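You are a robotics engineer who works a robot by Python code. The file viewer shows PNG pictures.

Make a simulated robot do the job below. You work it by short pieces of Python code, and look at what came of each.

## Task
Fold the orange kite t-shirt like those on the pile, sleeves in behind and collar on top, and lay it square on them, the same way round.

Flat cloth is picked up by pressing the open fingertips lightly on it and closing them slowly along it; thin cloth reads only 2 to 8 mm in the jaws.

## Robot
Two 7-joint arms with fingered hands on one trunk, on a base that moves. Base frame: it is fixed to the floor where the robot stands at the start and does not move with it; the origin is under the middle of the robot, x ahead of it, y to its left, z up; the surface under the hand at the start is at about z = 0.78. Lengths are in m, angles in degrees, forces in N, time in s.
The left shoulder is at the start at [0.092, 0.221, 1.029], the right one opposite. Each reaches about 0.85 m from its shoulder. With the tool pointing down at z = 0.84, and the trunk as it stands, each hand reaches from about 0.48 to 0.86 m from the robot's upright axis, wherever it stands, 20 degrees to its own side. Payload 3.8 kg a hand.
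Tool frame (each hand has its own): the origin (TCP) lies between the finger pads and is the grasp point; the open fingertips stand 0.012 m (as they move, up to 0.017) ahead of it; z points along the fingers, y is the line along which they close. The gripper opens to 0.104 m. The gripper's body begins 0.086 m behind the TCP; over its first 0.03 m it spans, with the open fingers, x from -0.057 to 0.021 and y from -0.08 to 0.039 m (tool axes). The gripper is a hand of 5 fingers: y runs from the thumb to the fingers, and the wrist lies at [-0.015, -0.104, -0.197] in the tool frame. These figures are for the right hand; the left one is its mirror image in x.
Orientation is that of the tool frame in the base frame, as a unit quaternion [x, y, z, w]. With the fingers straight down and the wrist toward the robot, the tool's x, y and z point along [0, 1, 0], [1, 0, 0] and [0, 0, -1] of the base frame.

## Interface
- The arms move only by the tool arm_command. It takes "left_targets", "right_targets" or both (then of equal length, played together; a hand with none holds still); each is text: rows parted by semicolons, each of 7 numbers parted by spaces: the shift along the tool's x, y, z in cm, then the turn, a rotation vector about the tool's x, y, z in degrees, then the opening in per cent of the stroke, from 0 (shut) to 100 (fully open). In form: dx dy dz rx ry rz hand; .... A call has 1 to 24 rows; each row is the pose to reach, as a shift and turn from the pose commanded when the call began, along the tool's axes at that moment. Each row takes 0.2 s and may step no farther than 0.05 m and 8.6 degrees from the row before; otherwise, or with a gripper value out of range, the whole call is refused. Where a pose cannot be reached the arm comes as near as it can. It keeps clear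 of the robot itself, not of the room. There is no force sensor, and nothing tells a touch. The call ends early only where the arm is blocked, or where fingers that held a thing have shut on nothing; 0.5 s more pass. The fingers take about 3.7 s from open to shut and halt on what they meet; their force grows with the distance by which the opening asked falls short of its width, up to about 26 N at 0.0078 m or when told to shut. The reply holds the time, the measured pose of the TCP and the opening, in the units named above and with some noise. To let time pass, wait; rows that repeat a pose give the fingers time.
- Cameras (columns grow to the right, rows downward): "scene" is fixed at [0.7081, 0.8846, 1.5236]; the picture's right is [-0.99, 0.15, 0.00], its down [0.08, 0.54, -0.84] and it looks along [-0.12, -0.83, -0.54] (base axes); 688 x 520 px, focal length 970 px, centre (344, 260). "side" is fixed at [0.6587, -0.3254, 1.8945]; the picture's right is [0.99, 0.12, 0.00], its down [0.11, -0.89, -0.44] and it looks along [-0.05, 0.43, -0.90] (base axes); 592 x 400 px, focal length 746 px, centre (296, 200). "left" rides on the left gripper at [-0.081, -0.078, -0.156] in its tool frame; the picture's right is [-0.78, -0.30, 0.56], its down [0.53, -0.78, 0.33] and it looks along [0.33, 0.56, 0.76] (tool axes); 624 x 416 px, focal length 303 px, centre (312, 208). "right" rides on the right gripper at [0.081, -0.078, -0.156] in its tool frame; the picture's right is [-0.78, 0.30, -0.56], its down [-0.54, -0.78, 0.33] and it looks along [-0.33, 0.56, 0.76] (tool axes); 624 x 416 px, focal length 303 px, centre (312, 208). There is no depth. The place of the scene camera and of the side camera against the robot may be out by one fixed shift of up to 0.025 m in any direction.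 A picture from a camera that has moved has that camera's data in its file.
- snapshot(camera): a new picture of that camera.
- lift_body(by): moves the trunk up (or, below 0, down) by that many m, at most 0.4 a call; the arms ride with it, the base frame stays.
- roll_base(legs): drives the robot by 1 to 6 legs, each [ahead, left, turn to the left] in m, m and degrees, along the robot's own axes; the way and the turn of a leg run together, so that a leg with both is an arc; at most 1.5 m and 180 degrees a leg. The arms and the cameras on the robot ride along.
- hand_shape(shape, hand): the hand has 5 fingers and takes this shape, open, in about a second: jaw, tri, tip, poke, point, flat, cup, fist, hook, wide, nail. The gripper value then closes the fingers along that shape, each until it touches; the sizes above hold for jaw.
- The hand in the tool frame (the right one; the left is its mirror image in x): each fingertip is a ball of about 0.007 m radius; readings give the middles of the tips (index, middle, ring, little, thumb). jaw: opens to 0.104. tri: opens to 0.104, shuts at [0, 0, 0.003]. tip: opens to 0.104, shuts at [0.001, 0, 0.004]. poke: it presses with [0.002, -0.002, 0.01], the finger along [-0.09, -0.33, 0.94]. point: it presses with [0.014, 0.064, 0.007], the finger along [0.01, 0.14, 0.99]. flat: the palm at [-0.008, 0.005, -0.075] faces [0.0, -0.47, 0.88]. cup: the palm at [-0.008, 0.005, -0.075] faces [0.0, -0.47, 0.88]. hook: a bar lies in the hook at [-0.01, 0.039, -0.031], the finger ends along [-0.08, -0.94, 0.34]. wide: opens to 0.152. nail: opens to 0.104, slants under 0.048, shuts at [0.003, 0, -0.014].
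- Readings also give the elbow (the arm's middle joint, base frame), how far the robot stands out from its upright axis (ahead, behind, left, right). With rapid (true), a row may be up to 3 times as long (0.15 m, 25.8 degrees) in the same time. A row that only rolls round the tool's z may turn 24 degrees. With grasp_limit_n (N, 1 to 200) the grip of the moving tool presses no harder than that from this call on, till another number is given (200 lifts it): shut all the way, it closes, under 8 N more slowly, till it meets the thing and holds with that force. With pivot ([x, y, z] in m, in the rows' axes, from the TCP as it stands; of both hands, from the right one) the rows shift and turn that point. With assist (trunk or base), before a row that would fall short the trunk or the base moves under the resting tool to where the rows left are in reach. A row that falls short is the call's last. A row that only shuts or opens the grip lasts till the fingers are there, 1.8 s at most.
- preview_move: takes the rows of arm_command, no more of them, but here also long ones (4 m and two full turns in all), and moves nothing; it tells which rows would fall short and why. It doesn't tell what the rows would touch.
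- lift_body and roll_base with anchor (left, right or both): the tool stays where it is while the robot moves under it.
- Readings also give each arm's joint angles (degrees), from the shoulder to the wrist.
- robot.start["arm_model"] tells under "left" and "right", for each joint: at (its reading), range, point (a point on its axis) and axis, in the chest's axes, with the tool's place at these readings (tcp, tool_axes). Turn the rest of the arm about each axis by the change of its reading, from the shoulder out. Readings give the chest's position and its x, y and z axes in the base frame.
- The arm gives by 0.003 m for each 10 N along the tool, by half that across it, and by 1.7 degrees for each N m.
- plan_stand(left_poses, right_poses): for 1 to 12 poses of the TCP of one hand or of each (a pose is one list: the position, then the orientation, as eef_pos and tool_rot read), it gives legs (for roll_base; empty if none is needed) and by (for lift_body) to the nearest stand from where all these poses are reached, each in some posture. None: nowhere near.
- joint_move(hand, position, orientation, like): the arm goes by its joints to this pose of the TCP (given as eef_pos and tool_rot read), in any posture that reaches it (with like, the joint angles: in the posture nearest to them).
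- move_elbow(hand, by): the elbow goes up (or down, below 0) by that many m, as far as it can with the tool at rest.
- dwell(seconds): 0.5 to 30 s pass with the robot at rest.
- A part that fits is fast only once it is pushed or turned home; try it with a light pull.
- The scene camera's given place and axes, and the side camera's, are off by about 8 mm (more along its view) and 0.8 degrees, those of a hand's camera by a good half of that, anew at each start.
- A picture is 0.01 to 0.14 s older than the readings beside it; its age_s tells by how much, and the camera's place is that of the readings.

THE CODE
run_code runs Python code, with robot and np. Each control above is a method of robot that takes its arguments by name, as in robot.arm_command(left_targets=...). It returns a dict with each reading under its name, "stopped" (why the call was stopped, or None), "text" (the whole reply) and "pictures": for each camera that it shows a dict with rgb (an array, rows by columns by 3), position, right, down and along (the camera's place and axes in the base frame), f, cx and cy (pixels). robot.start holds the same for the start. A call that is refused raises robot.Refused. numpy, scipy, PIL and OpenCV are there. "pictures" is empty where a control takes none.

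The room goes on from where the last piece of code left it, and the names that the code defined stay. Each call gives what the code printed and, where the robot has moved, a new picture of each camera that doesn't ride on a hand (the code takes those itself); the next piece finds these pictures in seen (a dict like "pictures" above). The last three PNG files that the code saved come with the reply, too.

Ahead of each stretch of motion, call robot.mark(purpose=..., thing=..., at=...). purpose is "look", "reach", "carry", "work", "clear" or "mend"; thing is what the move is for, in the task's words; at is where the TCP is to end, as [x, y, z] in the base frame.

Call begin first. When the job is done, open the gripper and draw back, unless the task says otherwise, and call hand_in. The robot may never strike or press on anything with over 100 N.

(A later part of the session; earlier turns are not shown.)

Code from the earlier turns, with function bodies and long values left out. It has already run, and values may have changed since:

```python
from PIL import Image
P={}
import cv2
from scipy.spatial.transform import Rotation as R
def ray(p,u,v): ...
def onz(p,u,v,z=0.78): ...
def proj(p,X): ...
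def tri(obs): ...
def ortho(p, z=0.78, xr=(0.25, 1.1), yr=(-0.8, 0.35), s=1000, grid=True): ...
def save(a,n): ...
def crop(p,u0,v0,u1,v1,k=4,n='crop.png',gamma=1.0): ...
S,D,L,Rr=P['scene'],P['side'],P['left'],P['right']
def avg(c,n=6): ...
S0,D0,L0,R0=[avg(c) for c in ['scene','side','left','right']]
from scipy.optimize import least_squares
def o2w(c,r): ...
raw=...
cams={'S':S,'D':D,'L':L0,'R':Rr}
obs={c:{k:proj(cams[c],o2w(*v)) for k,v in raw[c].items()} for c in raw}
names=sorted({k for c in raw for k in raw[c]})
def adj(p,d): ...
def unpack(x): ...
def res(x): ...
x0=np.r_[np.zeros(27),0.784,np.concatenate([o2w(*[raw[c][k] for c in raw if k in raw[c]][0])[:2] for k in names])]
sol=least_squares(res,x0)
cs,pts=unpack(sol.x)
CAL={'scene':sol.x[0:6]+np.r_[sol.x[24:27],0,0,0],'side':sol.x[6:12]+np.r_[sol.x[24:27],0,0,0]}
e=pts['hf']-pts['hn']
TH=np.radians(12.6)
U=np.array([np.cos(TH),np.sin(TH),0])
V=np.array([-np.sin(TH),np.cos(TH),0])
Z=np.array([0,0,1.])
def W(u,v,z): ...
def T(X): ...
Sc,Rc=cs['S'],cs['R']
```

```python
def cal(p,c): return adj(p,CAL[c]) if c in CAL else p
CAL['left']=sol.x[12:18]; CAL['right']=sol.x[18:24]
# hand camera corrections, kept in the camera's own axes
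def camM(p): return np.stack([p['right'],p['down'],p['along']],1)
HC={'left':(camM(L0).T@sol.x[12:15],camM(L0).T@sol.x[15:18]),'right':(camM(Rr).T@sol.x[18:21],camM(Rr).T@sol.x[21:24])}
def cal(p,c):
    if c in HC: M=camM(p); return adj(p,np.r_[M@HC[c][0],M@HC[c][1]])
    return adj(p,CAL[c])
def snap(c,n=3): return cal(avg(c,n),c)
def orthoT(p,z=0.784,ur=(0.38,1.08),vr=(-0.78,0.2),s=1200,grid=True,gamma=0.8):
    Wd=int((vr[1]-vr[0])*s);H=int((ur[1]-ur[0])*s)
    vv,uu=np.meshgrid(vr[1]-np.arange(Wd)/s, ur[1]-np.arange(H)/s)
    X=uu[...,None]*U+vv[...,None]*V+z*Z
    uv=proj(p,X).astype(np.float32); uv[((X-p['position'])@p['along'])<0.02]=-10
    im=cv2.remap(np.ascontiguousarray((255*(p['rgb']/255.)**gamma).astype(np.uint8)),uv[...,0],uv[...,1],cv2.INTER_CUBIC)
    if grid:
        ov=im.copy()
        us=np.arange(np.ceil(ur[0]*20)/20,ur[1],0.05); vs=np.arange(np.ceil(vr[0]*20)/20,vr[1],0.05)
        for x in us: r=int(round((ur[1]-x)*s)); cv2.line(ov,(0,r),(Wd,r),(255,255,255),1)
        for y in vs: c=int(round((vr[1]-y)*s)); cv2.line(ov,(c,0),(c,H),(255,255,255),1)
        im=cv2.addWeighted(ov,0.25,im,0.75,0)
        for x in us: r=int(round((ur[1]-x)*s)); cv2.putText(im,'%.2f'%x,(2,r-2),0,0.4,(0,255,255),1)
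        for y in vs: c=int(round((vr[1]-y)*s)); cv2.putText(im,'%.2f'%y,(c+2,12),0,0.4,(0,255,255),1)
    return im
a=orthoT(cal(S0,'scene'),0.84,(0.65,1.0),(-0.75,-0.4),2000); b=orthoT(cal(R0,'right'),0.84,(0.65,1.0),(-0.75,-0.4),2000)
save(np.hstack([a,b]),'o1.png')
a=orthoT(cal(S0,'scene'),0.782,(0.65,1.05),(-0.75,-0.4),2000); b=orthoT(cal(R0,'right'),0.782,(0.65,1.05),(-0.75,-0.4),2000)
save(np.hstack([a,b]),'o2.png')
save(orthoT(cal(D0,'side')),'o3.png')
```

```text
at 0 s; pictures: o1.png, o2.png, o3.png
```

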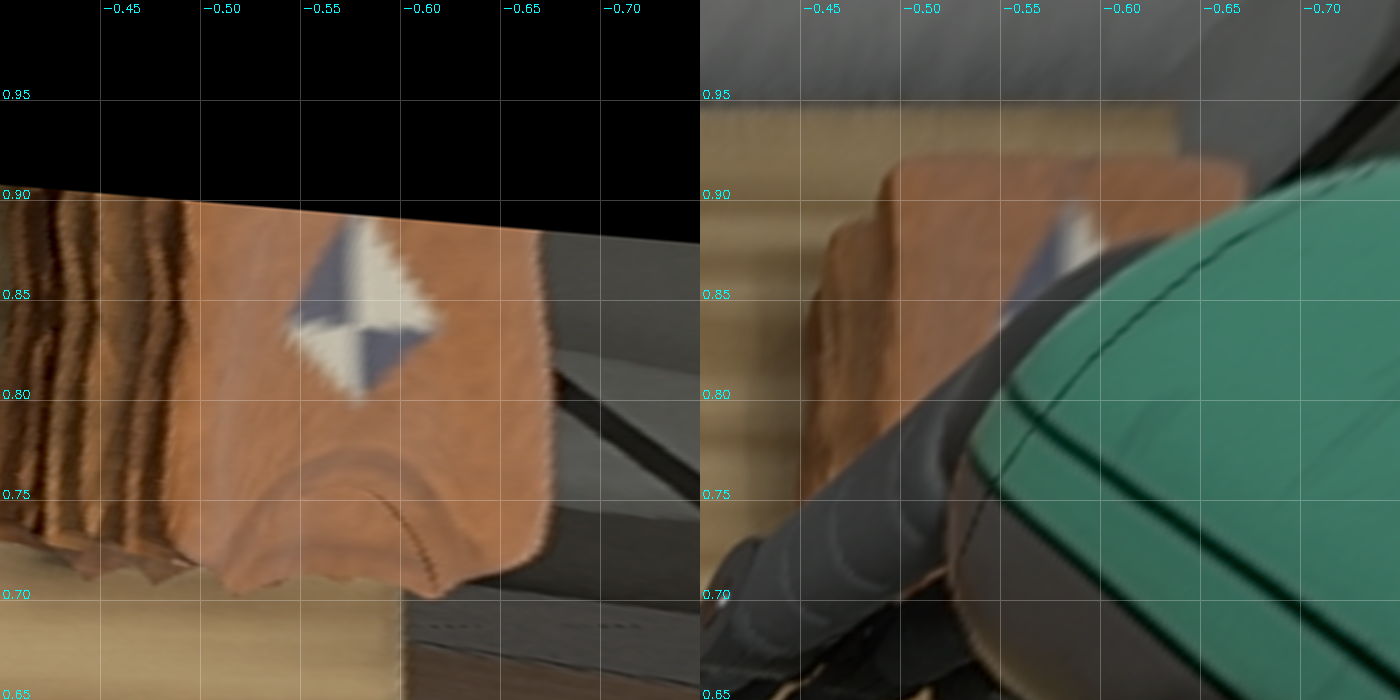

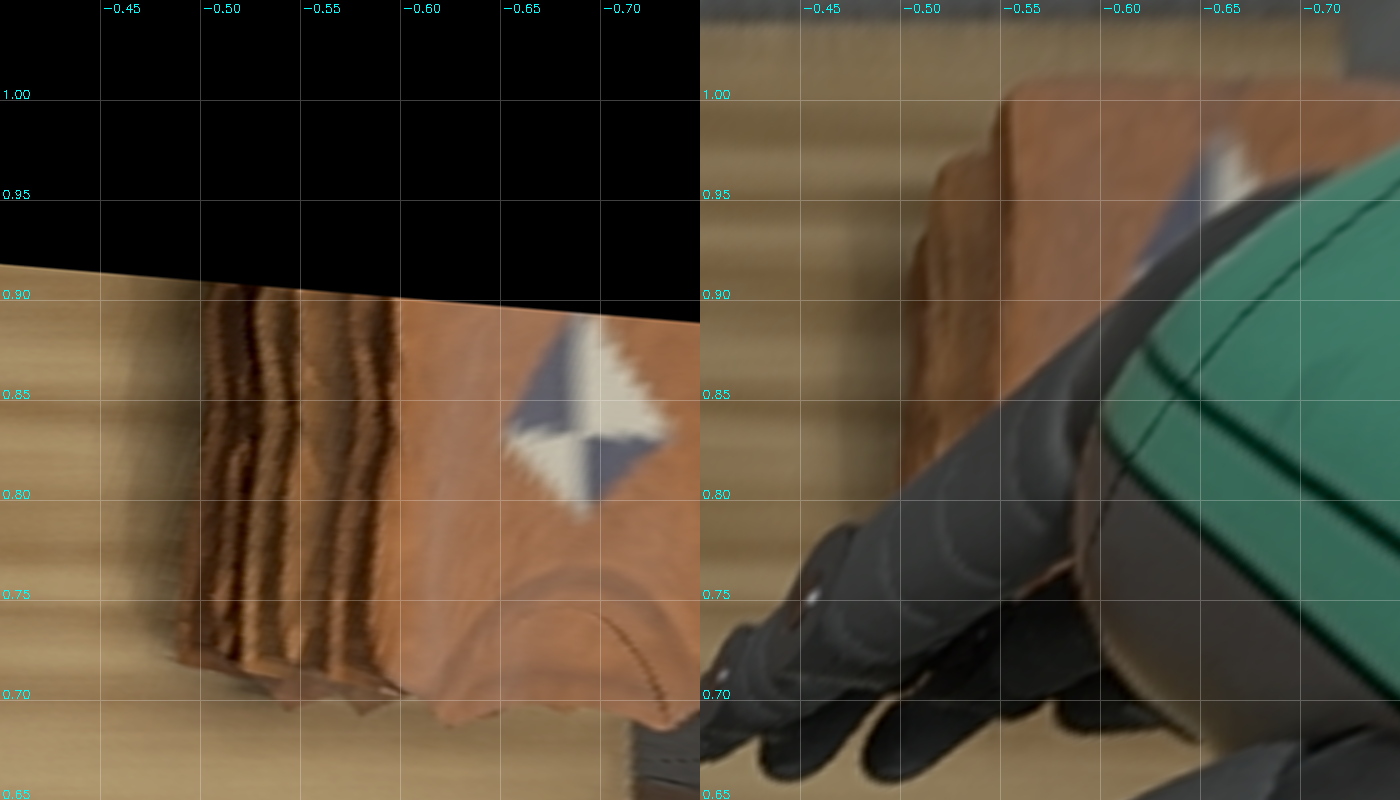

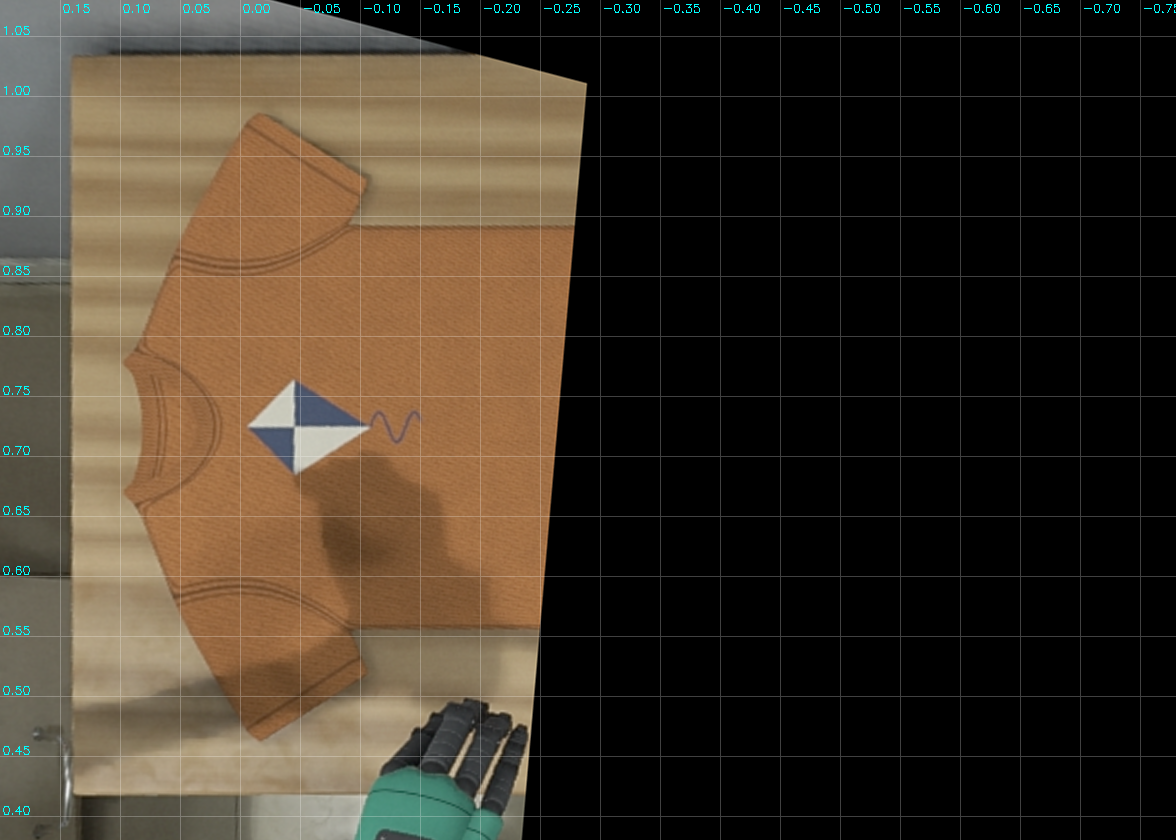

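```python
R0m=np.array([[0,1,0],[1,0,0],[0,0,-1.]]).T
def ori(yaw=0,pitch=0,roll=0):
    # yaw in table frame; pitch>0: fingers point forward; roll>0: wrist leans to the left(+v)
    return (R.from_euler('z',TH+np.radians(yaw))*R.from_euler('y',-np.radians(pitch))*R.from_euler('x',-np.radians(roll))).as_matrix()@R0m
def pose7(p,M): return [float(a) for a in list(p)+list(R.from_matrix(M).as_quat())]
Sc=cal(S0,'scene');Dc=cal(D0,'side')
print('right cabinet floor',T(onz(Sc,356,223,0)),T(onz(Sc,528,193,0)))
print('left cabinet floor',T(onz(Dc,100,182,0)),T(onz(Dc,178,178,0)))
print('wall corner floor',T(onz(Dc,285,58,0)),T(onz(Dc,412,50,0)))
print('white table',tri([(Sc,206,93),(cal(R0,'right'),463,109)]))
for z in (0.75,0.8,0.85): print(T(onz(Sc,206,93,z)),T(onz(cal(R0,'right'),463,109,z)))
def ps(l,r):
    a=robot.plan_stand(left_poses=[pose7(*x) for x in l],right_poses=[pose7(*x) for x in r])
    print(a['text'] if isinstance(a,dict) else a)
ps([(W(0.635,0.045,0.795),ori()),(W(0.78,0.045,0.97),ori()),(W(0.58,0.045,0.80),ori())],[(W(0.635,-0.333,0.795),ori()),(W(0.78,-0.333,0.97),ori()),(W(0.58,-0.333,0.80),ori())])
ps([(W(0.815,0.045,0.795),ori())],[(W(0.815,-0.333,0.795),ori())])
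ps([(W(0.74,-0.138,0.795),ori(-110,0,10))],[(W(0.62,-0.138,0.795),ori(-70,0,-10))])
ps([(W(0.91,-0.52,0.87),ori(-20,0,10))],[(W(0.91,-0.64,0.87),ori(20,0,-10))])
```

```text
right cabinet floor [-0.09125173 -1.65976452  0.        ] [-0.67985281 -1.63833208  0.        ]
left cabinet floor [0.09243134 0.55786246 0.        ] [ 3.13936539e-01  5.51574750e-01 -2.22044605e-16]
wall corner floor [6.51613095e-01 9.44576998e-01 2.22044605e-16] [1.04876187e+00 9.40822674e-01 2.22044605e-16]
white table (array([ 0.70448882, -0.21577897,  1.05962875]), [array([ -2.6, -11.9]), array([-15.1,   5. ])])
[ 0.48133286 -1.05039038  0.75      ] [ 1.35299534 -1.01564747  0.75      ]
[ 0.50802772 -0.933829    0.8       ] [ 1.24262954 -0.9155381   0.8       ]
[ 0.53472257 -0.81726762  0.85      ] [ 1.13226374 -0.81542874  0.85      ]
legs: [[0.15, 0.0, 0.0], [0.0, 0.0, 15.0]]
by: 0.0
legs: [[0.15, 0.0, 0.0]]
by: -0.1
legs: [[0.225, -0.075, 0.0]]
by: 0.0
legs: [[0.375, -0.3, 0.0]]
by: 0.0
at 0 s; pictures: scene, side
```

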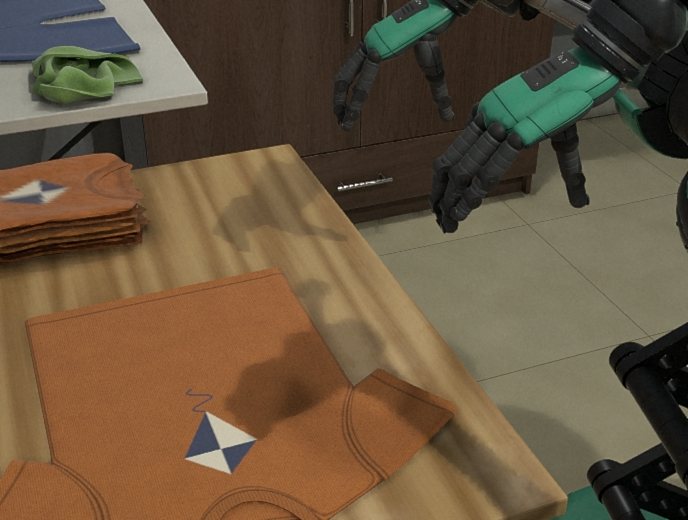

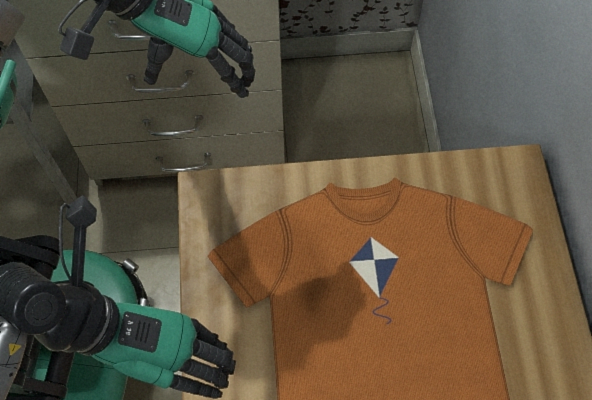

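```python
crop(S0,540,280,688,520,4,'c1.png',0.55)
crop(D0,0,170,200,400,5,'c2.png',0.55)
```

```text
at 0 s; pictures: c1.png, c2.png
```

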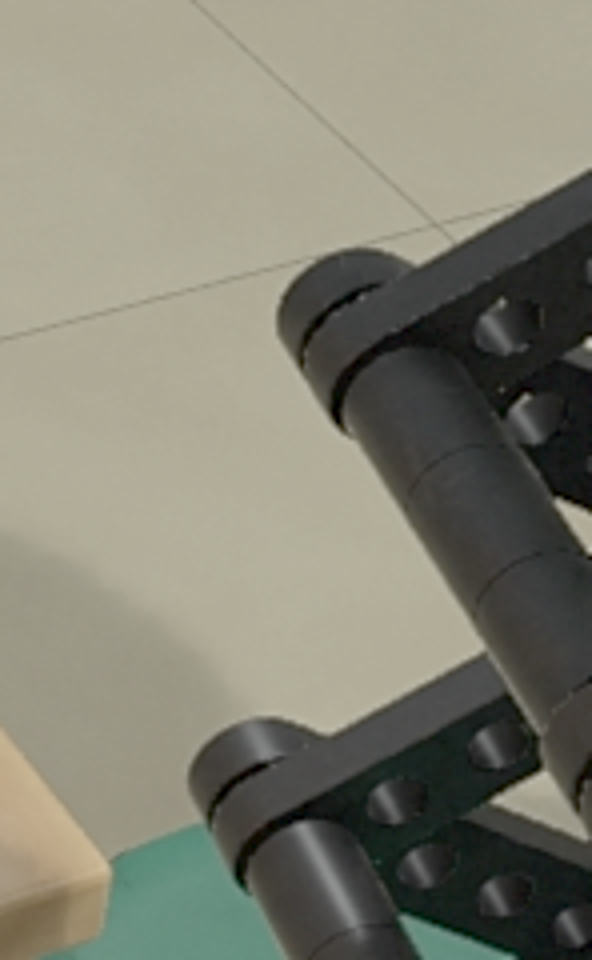

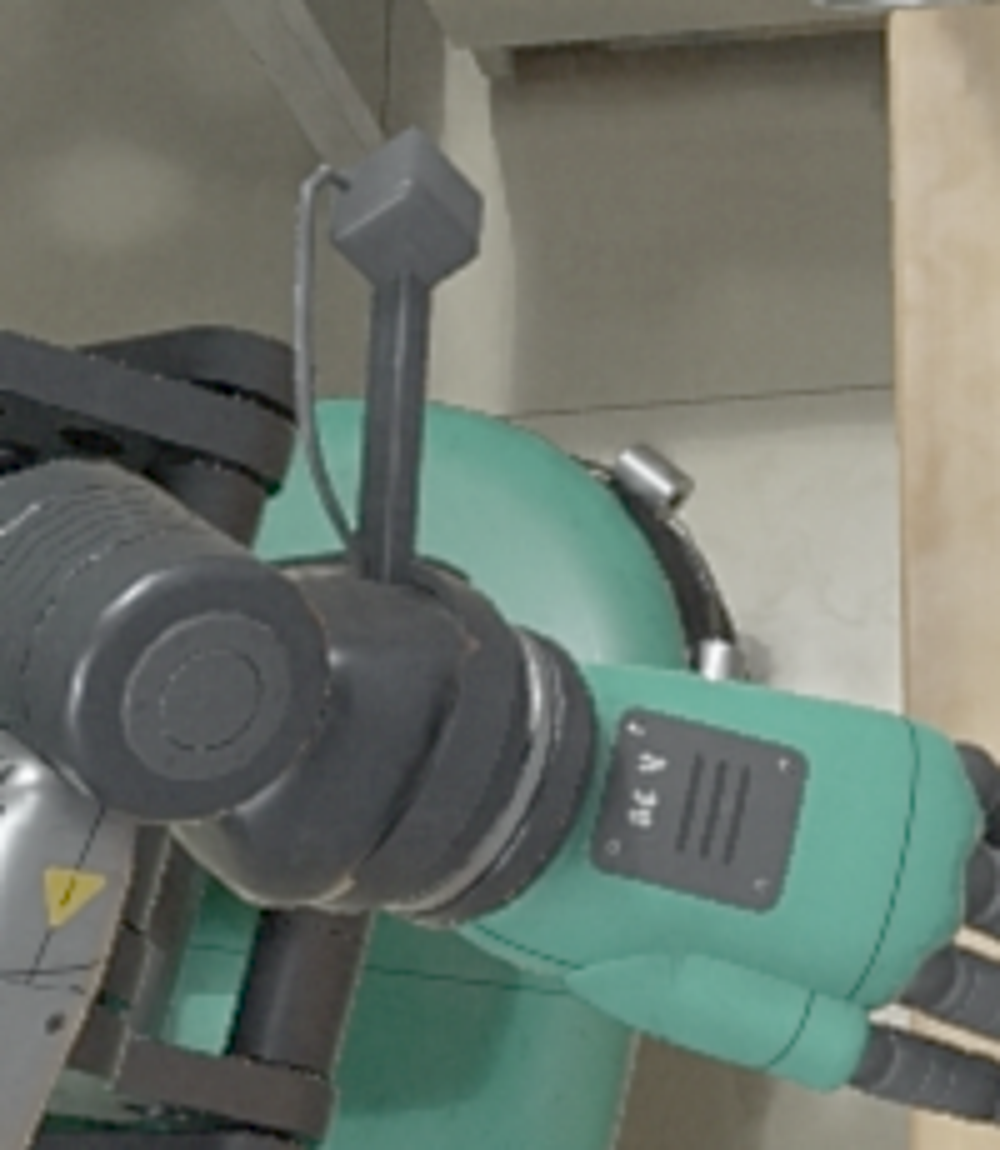

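```python
for y in (-0.1,-0.12):
    for uv in [(626,360),(604,477)]:
        d=ray(Sc,*uv); t=(y-Sc['position'][1])/d[1]; print(y,uv,np.round(Sc['position']+t*d,3))
for z in (0.6,0.65,0.7): print(onz(Dc,58,245,z),onz(Dc,66,392,z))
st=robot.start
def meas(r,h): return np.array(r[h+'_eef_pos']),R.from_quat(r[h+'_tool_rot']).as_matrix()
CMD={h:meas(st,h) for h in('left','right')}
GR={'left':100.,'right':100.}
def rows(h,wps):
    p0,M0=CMD[h]; out=[]
    for p,M,g in wps:
        d=M0.T@(p-p0)*100; rv=np.degrees(R.from_matrix(M0.T@M).as_rotvec())
        out.append(' '.join('%.3f'%a for a in list(d)+list(rv))+' %.2f'%g)
    return '; '.join(out)
def hyp(stand):
    # map world poses so that the robot as it stands now (0,0,0) plays the stand (u,v,heading in table frame)
    c=W(stand[0],stand[1],0); Q=R.from_euler('z',TH+np.radians(stand[2])).as_matrix()
    return lambda p,M:(Q.T@(p-c),Q.T@M)
def pv(stand,l,r):
    f=hyp(stand)
    a=robot.preview_move(left_targets=rows('left',[f(*x)+(45,) for x in l]),right_targets=rows('right',[f(*x)+(45,) for x in r]))
    print(stand,a['text'])
pv((0.12,-0.14,0),[(W(0.635,0.045,0.795),ori()),(W(0.78,0.045,0.97),ori()),(W(0.60,0.045,0.80),ori()),(W(0.80,0.045,0.795),ori()),(W(0.63,0.045,0.96),ori())],
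   [(W(0.635,-0.333,0.795),ori()),(W(0.78,-0.333,0.97),ori()),(W(0.60,-0.333,0.80),ori()),(W(0.80,-0.333,0.795),ori()),(W(0.63,-0.333,0.96),ori())])
for stand in [(0.12,-0.14,0),(0.12,-0.14,-20),(0.14,-0.05,-30),(0.14,0.0,-40)]:
    pv(stand,[(W(0.80,-0.05,0.95),ori(-60,0,10)),(W(0.76,-0.138,0.9),ori(-105,0,10)),(W(0.76,-0.138,0.795),ori(-105,0,10)),(W(0.76,-0.138,1.09),ori(-105,0,10))],
       [(W(0.6,-0.25,0.95),ori(-30,0,-10)),(W(0.63,-0.138,0.9),ori(-75,0,-10)),(W(0.63,-0.138,0.795),ori(-75,0,-10)),(W(0.63,-0.138,1.09),ori(-75,0,-10))])
```

```text
-0.1 (626, 360) [ 0.161 -0.1    0.669]
-0.1 (604, 477) [ 0.158 -0.1    0.446]
-0.12 (626, 360) [ 0.15  -0.12   0.652]
-0.12 (604, 477) [ 0.147 -0.12   0.424]
[0.14218991 0.13915557 0.6       ] [ 0.22958136 -0.12236029  0.6       ]
[0.16213171 0.12075283 0.65      ] [ 0.24612233 -0.13058619  0.65      ]
[0.1820735  0.10235009 0.7       ] [ 0.26266331 -0.13881209  0.7       ]
(0.12, -0.14, 0) every row is in reach
left fingertips at the last pose, as now bent (base frame): [[0.568, 0.179, 0.958], [0.569, 0.196, 0.957], [0.57, 0.213, 0.961], [0.567, 0.228, 0.98], [0.451, 0.185, 0.959]]
right fingertips at the last pose, as now bent (base frame): [[0.568, -0.187, 0.957], [0.569, -0.204, 0.956], [0.569, -0.221, 0.96], [0.567, -0.236, 0.979], [0.451, -0.193, 0.958]]
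(0.12, -0.14, 0) left hand would fall short: row 2, 3, 4 (row 2: the arm is stretched; short by 0.03 m and 13.0 degrees; no clear posture reaches the last pose from here; it does with the base 0.2 m ahead and 0.0 to the left; with assist the robot looks for a place from which the rows are in reach)
right hand would fall short: row 3 (row 3: the arm would meet the other arm; short by 0.079 m and 0.0 degrees; another posture of the arm reaches the last pose; with assist the robot looks for a place from which the rows are in reach)
left fingertips at the last pose, as now bent (base frame): [[0.618, -0.052, 1.089], [0.634, -0.058, 1.085], [0.651, -0.063, 1.086], [0.669, -0.065, 1.102], [0.655, 0.059, 1.089]]
right fingertips at the last pose, as now bent (base frame): [[0.531, -0.052, 1.088], [0.515, -0.057, 1.084], [0.498, -0.062, 1.085], [0.48, -0.065, 1.101], [0.494, 0.059, 1.088]]
(0.12, -0.14, -20) right hand would fall short: row 4 (row 4: the arm would meet the robot's body; short by 0.043 m and 0.0 degrees; the last pose is in reach with the trunk moved by 0.15 m; with assist the robot looks for a place from which the rows are in reach)
left fingertips at the last pose, as now bent (base frame): [[0.599, 0.162, 1.089], [0.616, 0.163, 1.085], [0.633, 0.163, 1.086], [0.651, 0.168, 1.102], [0.595, 0.28, 1.089]]
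right fingertips at the last pose, as now bent (base frame): [[0.516, 0.133, 1.088], [0.503, 0.122, 1.084], [0.489, 0.112, 1.085], [0.473, 0.104, 1.101], [0.444, 0.225, 1.088]]
(0.14, -0.05, -30) right hand would fall short: row 4 (row 4: the arm would meet the robot's body; short by 0.008 m and 0.0 degrees; the last pose is in reach with the trunk moved by 0.15 m; with assist the robot looks for a place from which the rows are in reach)
left fingertips at the last pose, as now bent (base frame): [[0.589, 0.176, 1.089], [0.606, 0.179, 1.085], [0.623, 0.183, 1.086], [0.64, 0.19, 1.102], [0.565, 0.291, 1.089]]
right fingertips at the last pose, as now bent (base frame): [[0.513, 0.132, 1.088], [0.502, 0.12, 1.084], [0.49, 0.108, 1.085], [0.476, 0.096, 1.101], [0.426, 0.211, 1.088]]
(0.14, 0.0, -40) every row is in reach
left fingertips at the last pose, as now bent (base frame): [[0.582, 0.238, 1.089], [0.598, 0.244, 1.085], [0.614, 0.25, 1.086], [0.629, 0.26, 1.102], [0.538, 0.346, 1.089]]
right fingertips at the last pose, as now bent (base frame): [[0.515, 0.181, 1.088], [0.506, 0.167, 1.084], [0.496, 0.153, 1.085], [0.484, 0.139, 1.101], [0.415, 0.243, 1.088]]
at 0 s; pictures: scene, side
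```

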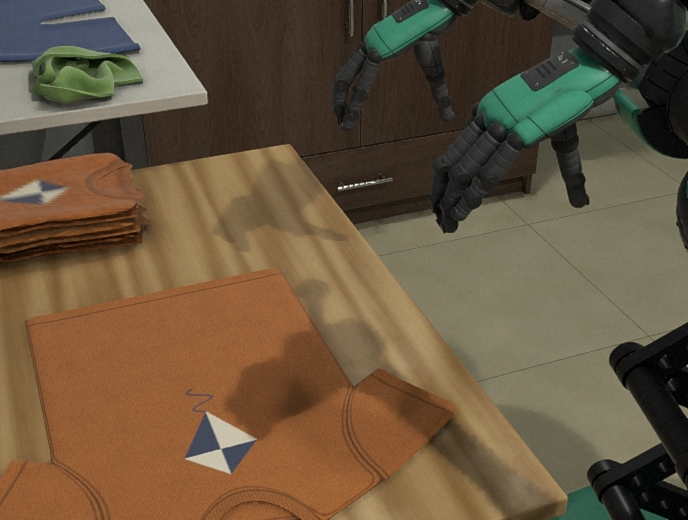

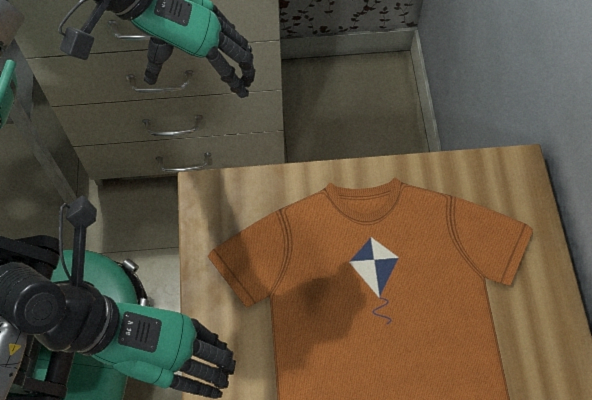

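```python
def pv(stand,l,r):
    f=hyp(stand)
    a=robot.preview_move(left_targets=rows('left',[f(*x)+(45,) for x in l]),right_targets=rows('right',[f(*x)+(45,) for x in r]))
    print(stand,'\n'.join(x for x in a['text'].split('\n') if 'fingertips' not in x))
for stand in [(0.14,-0.58,0),(0.17,-0.58,0),(0.17,-0.45,-12),(0.17,-0.35,-20)]:
  for pit in (0,15):
    pv(stand,[(W(0.70,-0.515,1.10),ori(-15,0,10)),(W(0.80,-0.515,1.0),ori(-15,pit,10)),(W(0.91,-0.515,0.87),ori(-15,pit,10))],
       [(W(0.70,-0.645,1.10),ori(15,0,-10)),(W(0.80,-0.645,1.0),ori(15,pit,-10)),(W(0.91,-0.645,0.87),ori(15,pit,-10))])
for d,al,ro in [(0.13,15,5),(0.13,15,0),(0.13,10,10),(0.13,0,15),(0.13,25,0),(0.12,15,10),(0.14,20,0)]:
    print(d,al,ro,end=' ')
    pv((0.14,-0.58,0),[(W(0.75,-0.58+d/2,0.95),ori(-al,0,ro))],[(W(0.75,-0.58-d/2,0.95),ori(al,0,-ro))])
```

```text
(0.14, -0.58, 0) every row is in reach
(0.14, -0.58, 0) every row is in reach
(0.17, -0.58, 0) every row is in reach
(0.17, -0.58, 0) every row is in reach
(0.17, -0.45, -12) every row is in reach
(0.17, -0.45, -12) every row is in reach
(0.17, -0.35, -20) right hand would fall short: row 3 (row 3: the arm is stretched; short by 0.054 m and 0.0 degrees; no clear posture reaches the last pose from here; it does with the base 0.1 m ahead and 0.0 to the left; it does with the tool turned by [17.0, -24.0, -5.0] degrees about the base axes; with assist the robot looks for a place from which the rows are in reach)
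(0.17, -0.35, -20) every row is in reach
0.13 15 5 (0.14, -0.58, 0) every row is in reach
0.13 15 0 (0.14, -0.58, 0) every row is in reach
0.13 10 10 (0.14, -0.58, 0) every row is in reach
0.13 0 15 (0.14, -0.58, 0) every row is in reach
0.13 25 0 (0.14, -0.58, 0) every row is in reach
0.12 15 10 (0.14, -0.58, 0) every row is in reach
0.14 20 0 (0.14, -0.58, 0) every row is in reach
at 0 s; pictures: scene, side
```

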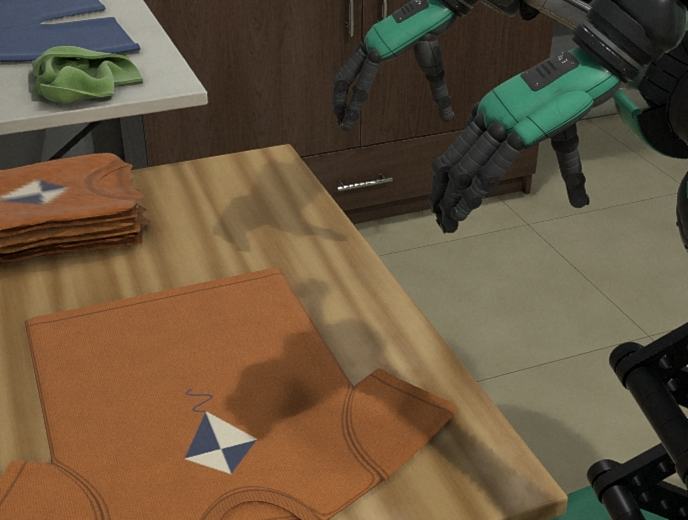

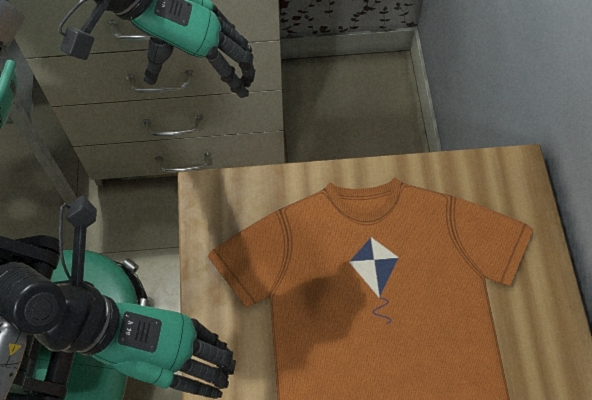

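```python
LAST=st
def show(r):
    s='t %.1f stop %s | base %s'%(r['time'],r['stopped'],r['robot x, y, heading'])
    for h in('left','right'):
        s+='\n %s T%s cmdz %.4f open %.4f'%(h,np.round(T(r[h+'_eef_pos']),4),CMD[h][0][2],r[h+'_opening'])
    print(s)
def sync(r):
    for h in CMD: CMD[h]=meas(r,h)
def leg_to(u,v,hd,r=None):
    r=r or LAST; x,y,h=r['robot x, y, heading']; h=np.radians(h)
    d=W(u,v,0)[:2]-[x,y]; th=TH+np.radians(hd)-h; a=-(h+th/2)
    k=1/np.sinc(th/2/np.pi)
    return [float(k*(np.cos(a)*d[0]-np.sin(a)*d[1])),float(k*(np.sin(a)*d[0]+np.cos(a)*d[1])),float(np.degrees(th))]
lg=leg_to(0.12,-0.14,0); print(lg)
robot.mark(purpose='reach',thing='orange kite t-shirt',at=[float(a) for a in W(0.635,0.045,0.80)])
LAST=robot.roll_base(legs=[lg]); sync(LAST); show(LAST); print(LAST['text'])
L1,R1=snap('left'),snap('right')
save(orthoT(L1),'o1.png'); save(orthoT(R1),'o2.png')
```

```text
[0.1354599736696543, -0.12491363975820471, 12.9]
t 2.2 stop None | base [0.1491, -0.1062, 12.7]
 left T[0.5886 0.0544 1.0984] cmdz 1.0984 open 0.1036
 right T[ 0.6147 -0.2754  1.0322] cmdz 1.0322 open 0.1036
time: 2.2
left_eef_pos: [0.5626, 0.1815, 1.0984]
left_tool_rot: [0.623, 0.783, 0.0, -0.004]
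left_opening: 0.1036
left_shape: jaw
left_fingertips: [[-0.0056, 0.0582, 0.0025], [0.0109, 0.0585, 0.004], [0.0281, 0.0604, -0.0007], [0.043, 0.057, -0.0191], [0.0005, -0.0597, 0.0029]]
left_joint angles: [144.0, 60.1, -81.5, 115.9, 94.0, -98.4, 56.2]
left_elbow: [0.2699, 0.389, 1.136]
right_eef_pos: [0.66, -0.1347, 1.0322]
right_tool_rot: [0.624, 0.781, -0.002, 0.001]
right_opening: 0.1036
right_shape: jaw
right_fingertips: [[0.006, 0.0578, 0.0033], [-0.0112, 0.0584, 0.0038], [-0.0278, 0.0596, -0.0003], [-0.0429, 0.0565, -0.0187], [0.0002, -0.0591, 0.0023]]
right_joint angles: [126.3, 52.4, -73.9, 119.6, 81.8, -97.1, 65.0]
right_elbow: [0.517, -0.4719, 1.1039]
trunk travel left (down, up): [-0.122, 0.334]
robot x, y, heading: [0.1491, -0.1062, 12.7]
stands out: [0.57, 0.38, 0.53, 0.5]
chest position: [0.2031, -0.0967, 1.0397]
chest axes: [[0.9346, 0.2089, -0.2879], [-0.218, 0.9759, 0.0005], [0.2811, 0.0623, 0.9577]]
at 2 s; pictures: scene, side, o1.png, o2.png
```

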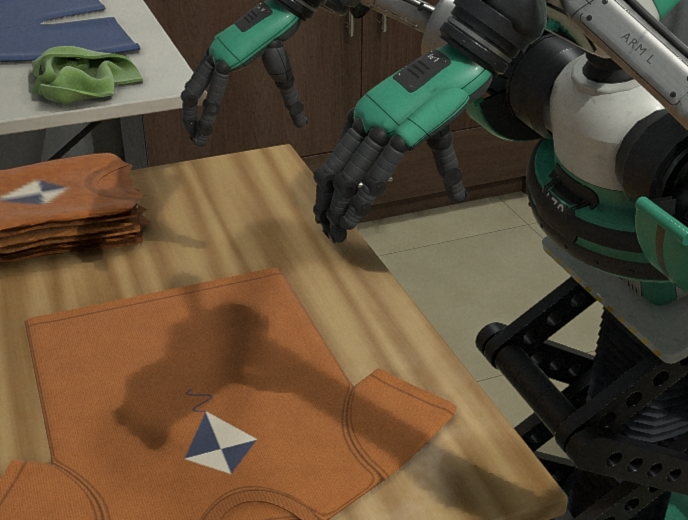

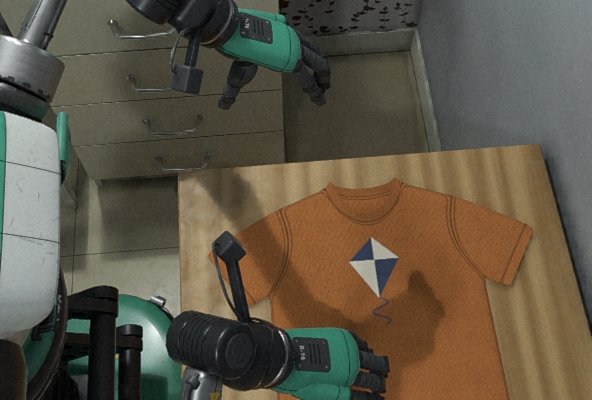

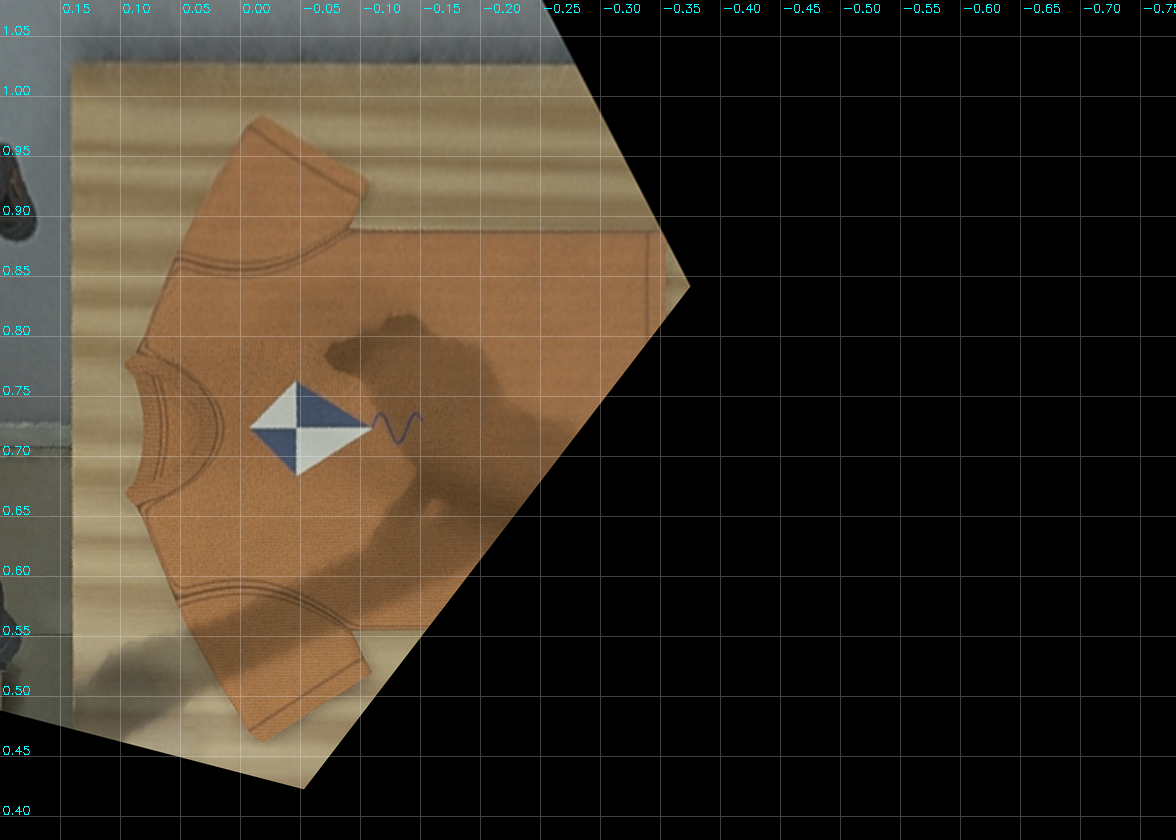

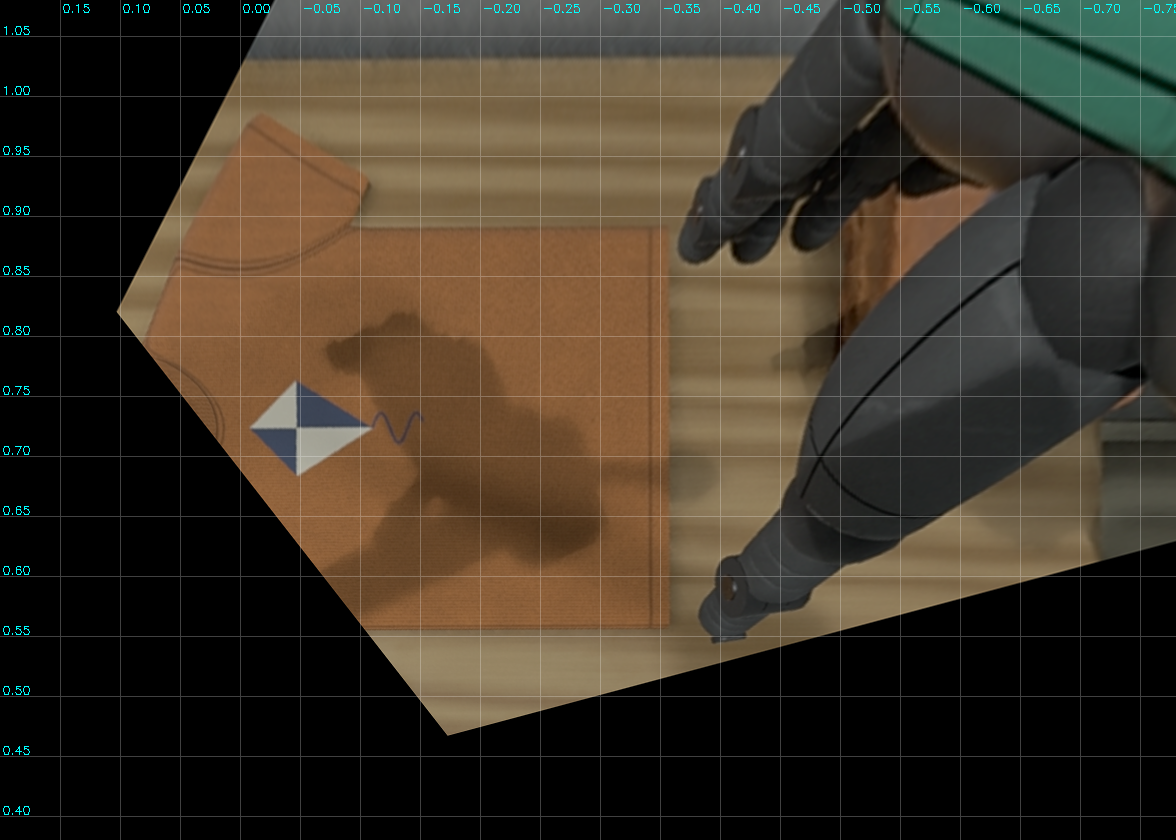

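```python
from scipy.spatial.transform import Slerp
def seg(a,b,n,ease=True):
    (p0,M0,g0),(p1,M1,g1)=a,b
    sl=Slerp([0,1],R.from_matrix([M0,M1])); out=[]
    for i in range(1,n+1):
        t=i/n; s=(0.5*t+0.5*(0.5-0.5*np.cos(np.pi*t))) if ease else t
        s=min(s,1.0)
        out.append((p0+(p1-p0)*s,sl(s).as_matrix(),g0+(g1-g0)*t))
    return out
def cur(h): return (CMD[h][0],CMD[h][1],GR[h])
def play(l=None,r=None,preview=False,**kw):
    global LAST
    a={}
    if l: a['left_targets']=rows('left',l)
    if r: a['right_targets']=rows('right',r)
    if preview:
        t=robot.preview_move(**a)['text']; print('\n'.join(x for x in t.split('\n') if 'fingertips' not in x)); return t
    res=robot.arm_command(**a,**kw); LAST=res
    for h,w in(('left',l),('right',r)):
        if w: CMD[h]=(w[-1][0].copy(),w[-1][1].copy()); GR[h]=w[-1][2]
    show(res)
    if res['stopped'] or 'short' in res['text']: print(res['text'])
    return res
def tips(r,h):
    p,M=meas(r,h); return np.array([T(p+M@np.array(t)) for t in r[h+'_fingertips']])
robot.mark(purpose='reach',thing='orange kite t-shirt, near shoulder and hem',at=[float(a) for a in W(0.634,0.047,0.80)])
l=seg(cur('left'),(W(0.634,0.047,0.82),ori(),46),12); r=seg(cur('right'),(W(0.634,-0.333,0.82),ori(),46),12)
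res=play(l,r)
for h in('left','right'): print(res[h+'_fingertips']); print(np.round(tips(res,h),4))
L2,R2=snap('left'),snap('right')
save(np.vstack([cv2.resize(L2['rgb'],None,fx=1.6,fy=1.6,interpolation=cv2.INTER_CUBIC),cv2.resize(R2['rgb'],None,fx=1.6,fy=1.6,interpolation=cv2.INTER_CUBIC)]),'h.png')
a=orthoT(L2,0.784,(0.45,0.85),(-0.2,0.15),2000); b=orthoT(R2,0.784,(0.45,0.85),(-0.4,-0.05),2000)
save(np.hstack([a,b]),'o1.png')
```

```text
t 5.1 stop None | base [0.1491, -0.1062, 12.7]
 left T[0.6332 0.0477 0.8199] cmdz 0.8200 open 0.0476
 right T[ 0.6334 -0.3326  0.82  ] cmdz 0.8200 open 0.0473
[[-0.0059, 0.0295, 0.0033], [0.0109, 0.03, 0.0032], [0.0276, 0.0306, -0.0001], [0.043, 0.0338, -0.0116], [0.0001, -0.0309, 0.0024]]
[[0.6627 0.0419 0.8167]
 [0.6631 0.0587 0.8168]
 [0.6637 0.0754 0.8201]
 [0.6668 0.0908 0.8316]
 [0.6023 0.0477 0.8174]]
[[0.0066, 0.0287, 0.0034], [-0.011, 0.0293, 0.0041], [-0.0263, 0.0319, 0.0005], [-0.0422, 0.0414, -0.0114], [0.0003, -0.0315, 0.0032]]
[[ 0.6621 -0.3258  0.8166]
 [ 0.6628 -0.3434  0.8159]
 [ 0.6654 -0.3587  0.8195]
 [ 0.675  -0.3746  0.8314]
 [ 0.6019 -0.3325  0.8168]]
at 5 s; pictures: scene, side, h.png, o1.png
```

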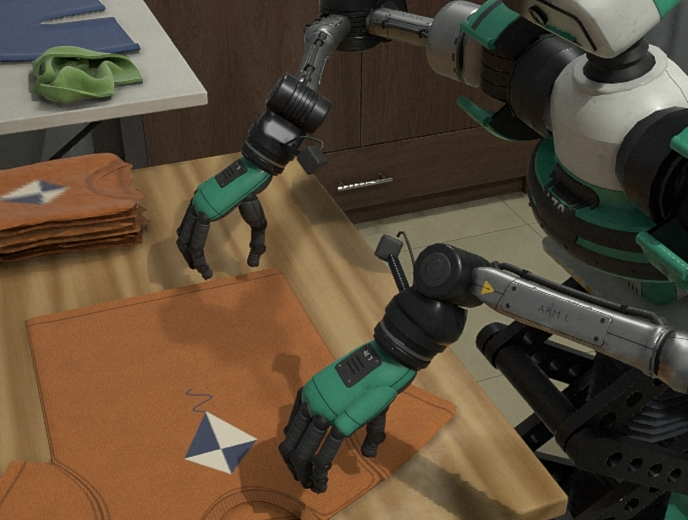

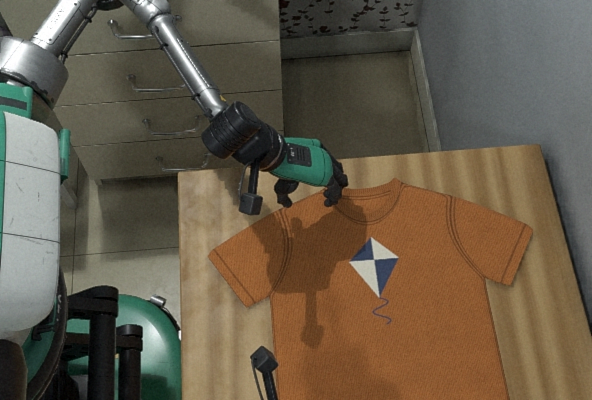

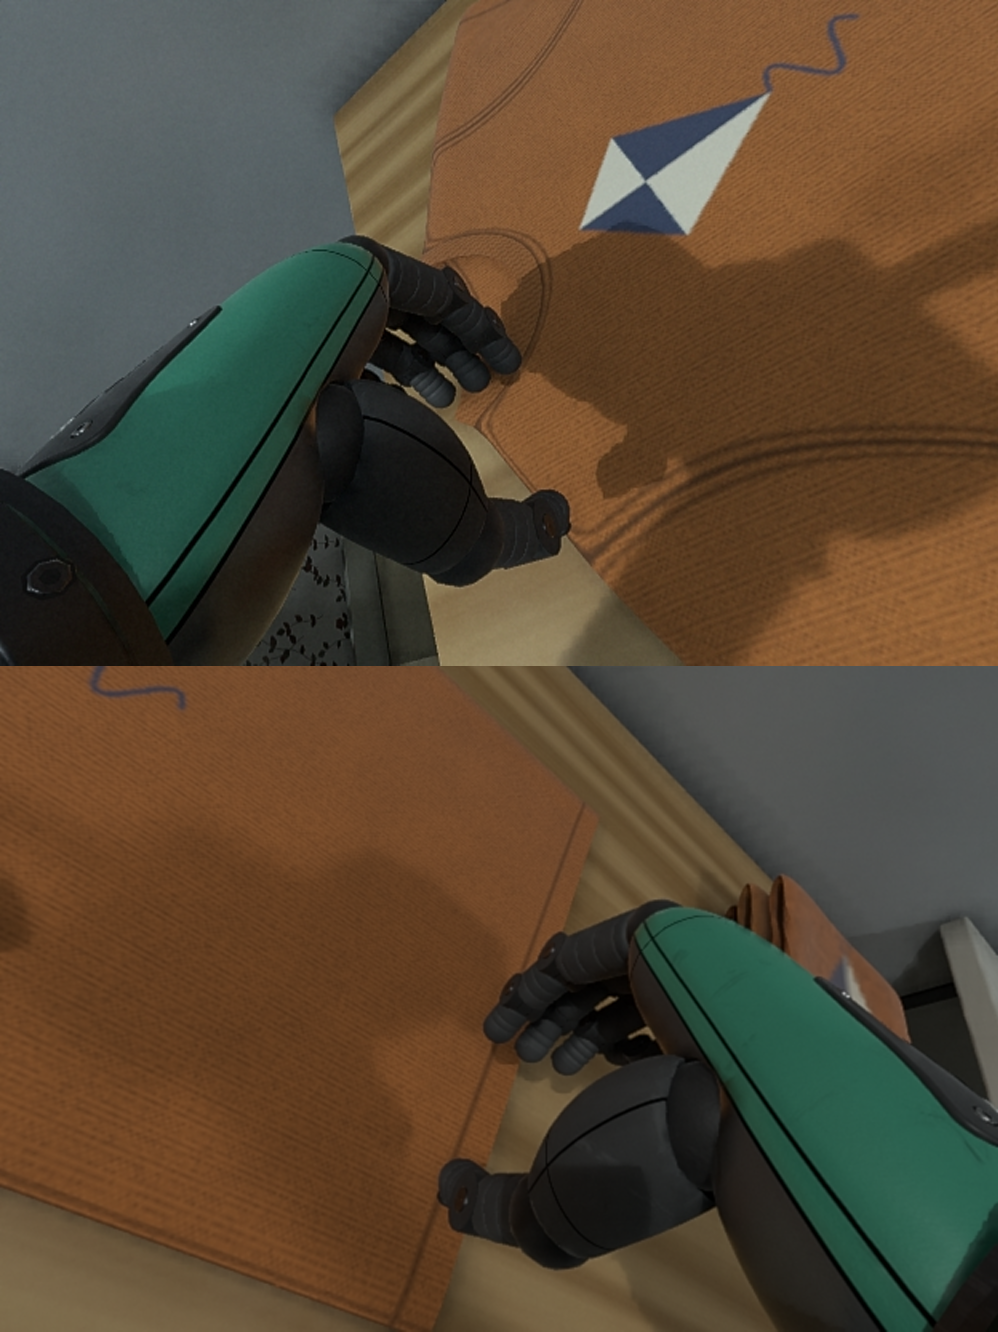

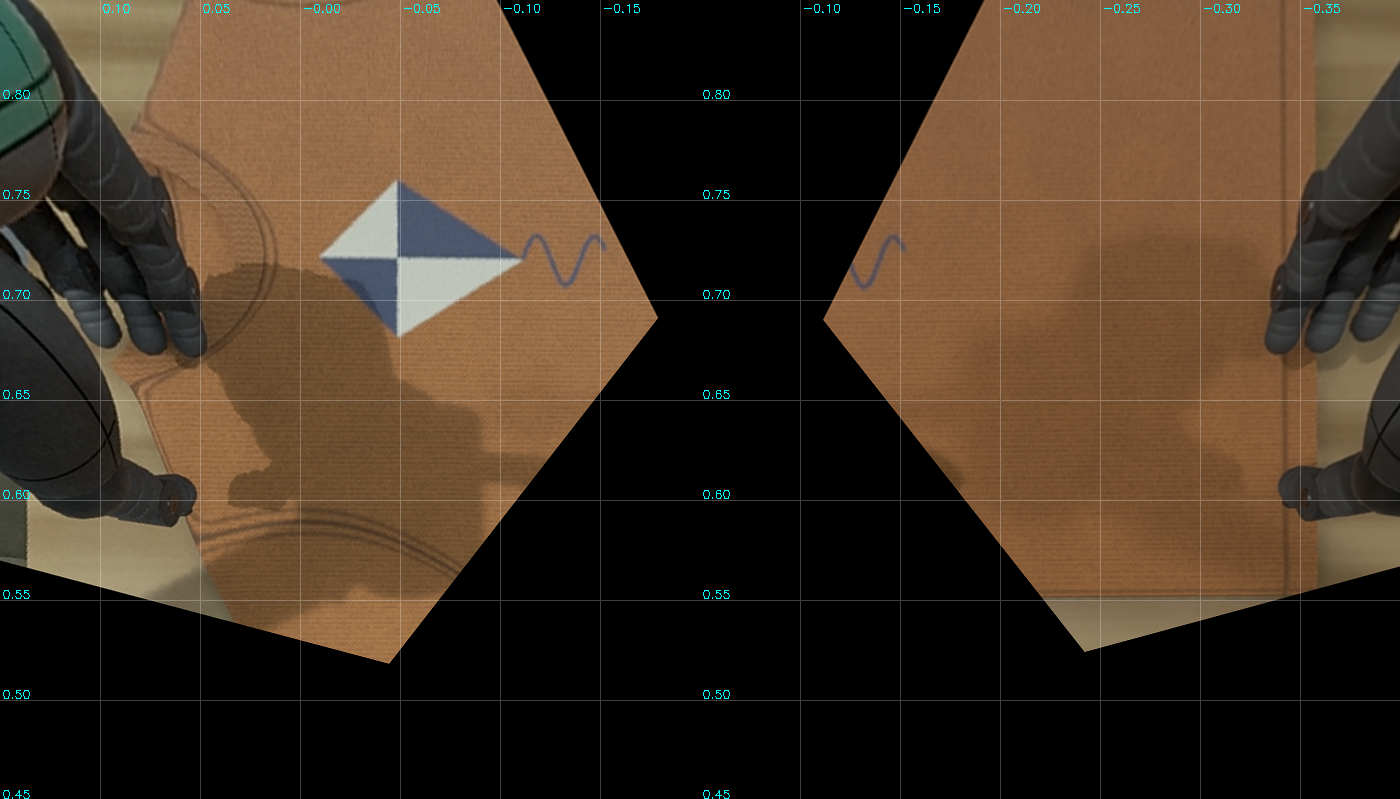

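```python
def go(lp,rp,n,g=None,lM=None,rM=None,**kw):
    l=seg(cur('left'),(W(*lp),CMD['left'][1] if lM is None else lM,GR['left'] if g is None else g),n) if lp is not None else None
    r=seg(cur('right'),(W(*rp),CMD['right'][1] if rM is None else rM,GR['right'] if g is None else g),n) if rp is not None else None
    return play(l,r,**kw)
def ft(res):
    for h in('left','right'): print(h,res[h+'_fingertips'],'tipz',np.round(tips(res,h)[:,2],4))
res=go((0.631,0.040,0.7925),(0.631,-0.334,0.7925),5); ft(res)
def hands(n='h.png',k=1.6):
    global Lc,Rc
    Lc,Rc=snap('left',2),snap('right',2)
    f=lambda p:cv2.resize((255*(p['rgb']/255.)**0.8).astype(np.uint8),None,fx=k,fy=k,interpolation=cv2.INTER_CUBIC)
    save(np.vstack([f(Lc),f(Rc)]),n)
hands()
```

```text
t 6.6 stop None | base [0.1491, -0.1062, 12.7]
 left T[0.6298 0.0401 0.7926] cmdz 0.7925 open 0.0486
 right T[ 0.6307 -0.3335  0.7929] cmdz 0.7925 open 0.0483
left [[-0.0061, 0.0305, 0.0046], [0.0108, 0.0311, 0.0032], [0.0276, 0.0306, -0.0001], [0.0433, 0.034, -0.0137], [-0.0002, -0.0318, 0.0031]] tipz [0.7881 0.7895 0.7928 0.8064 0.7894]
right [[0.006, 0.0309, 0.0036], [-0.0113, 0.0312, 0.0037], [-0.0263, 0.0319, 0.0005], [-0.0433, 0.0338, -0.0114], [-0.0002, -0.0315, 0.003]] tipz [0.7893 0.7893 0.7925 0.8044 0.7899]
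at 7 s; pictures: scene, side, h.png
```

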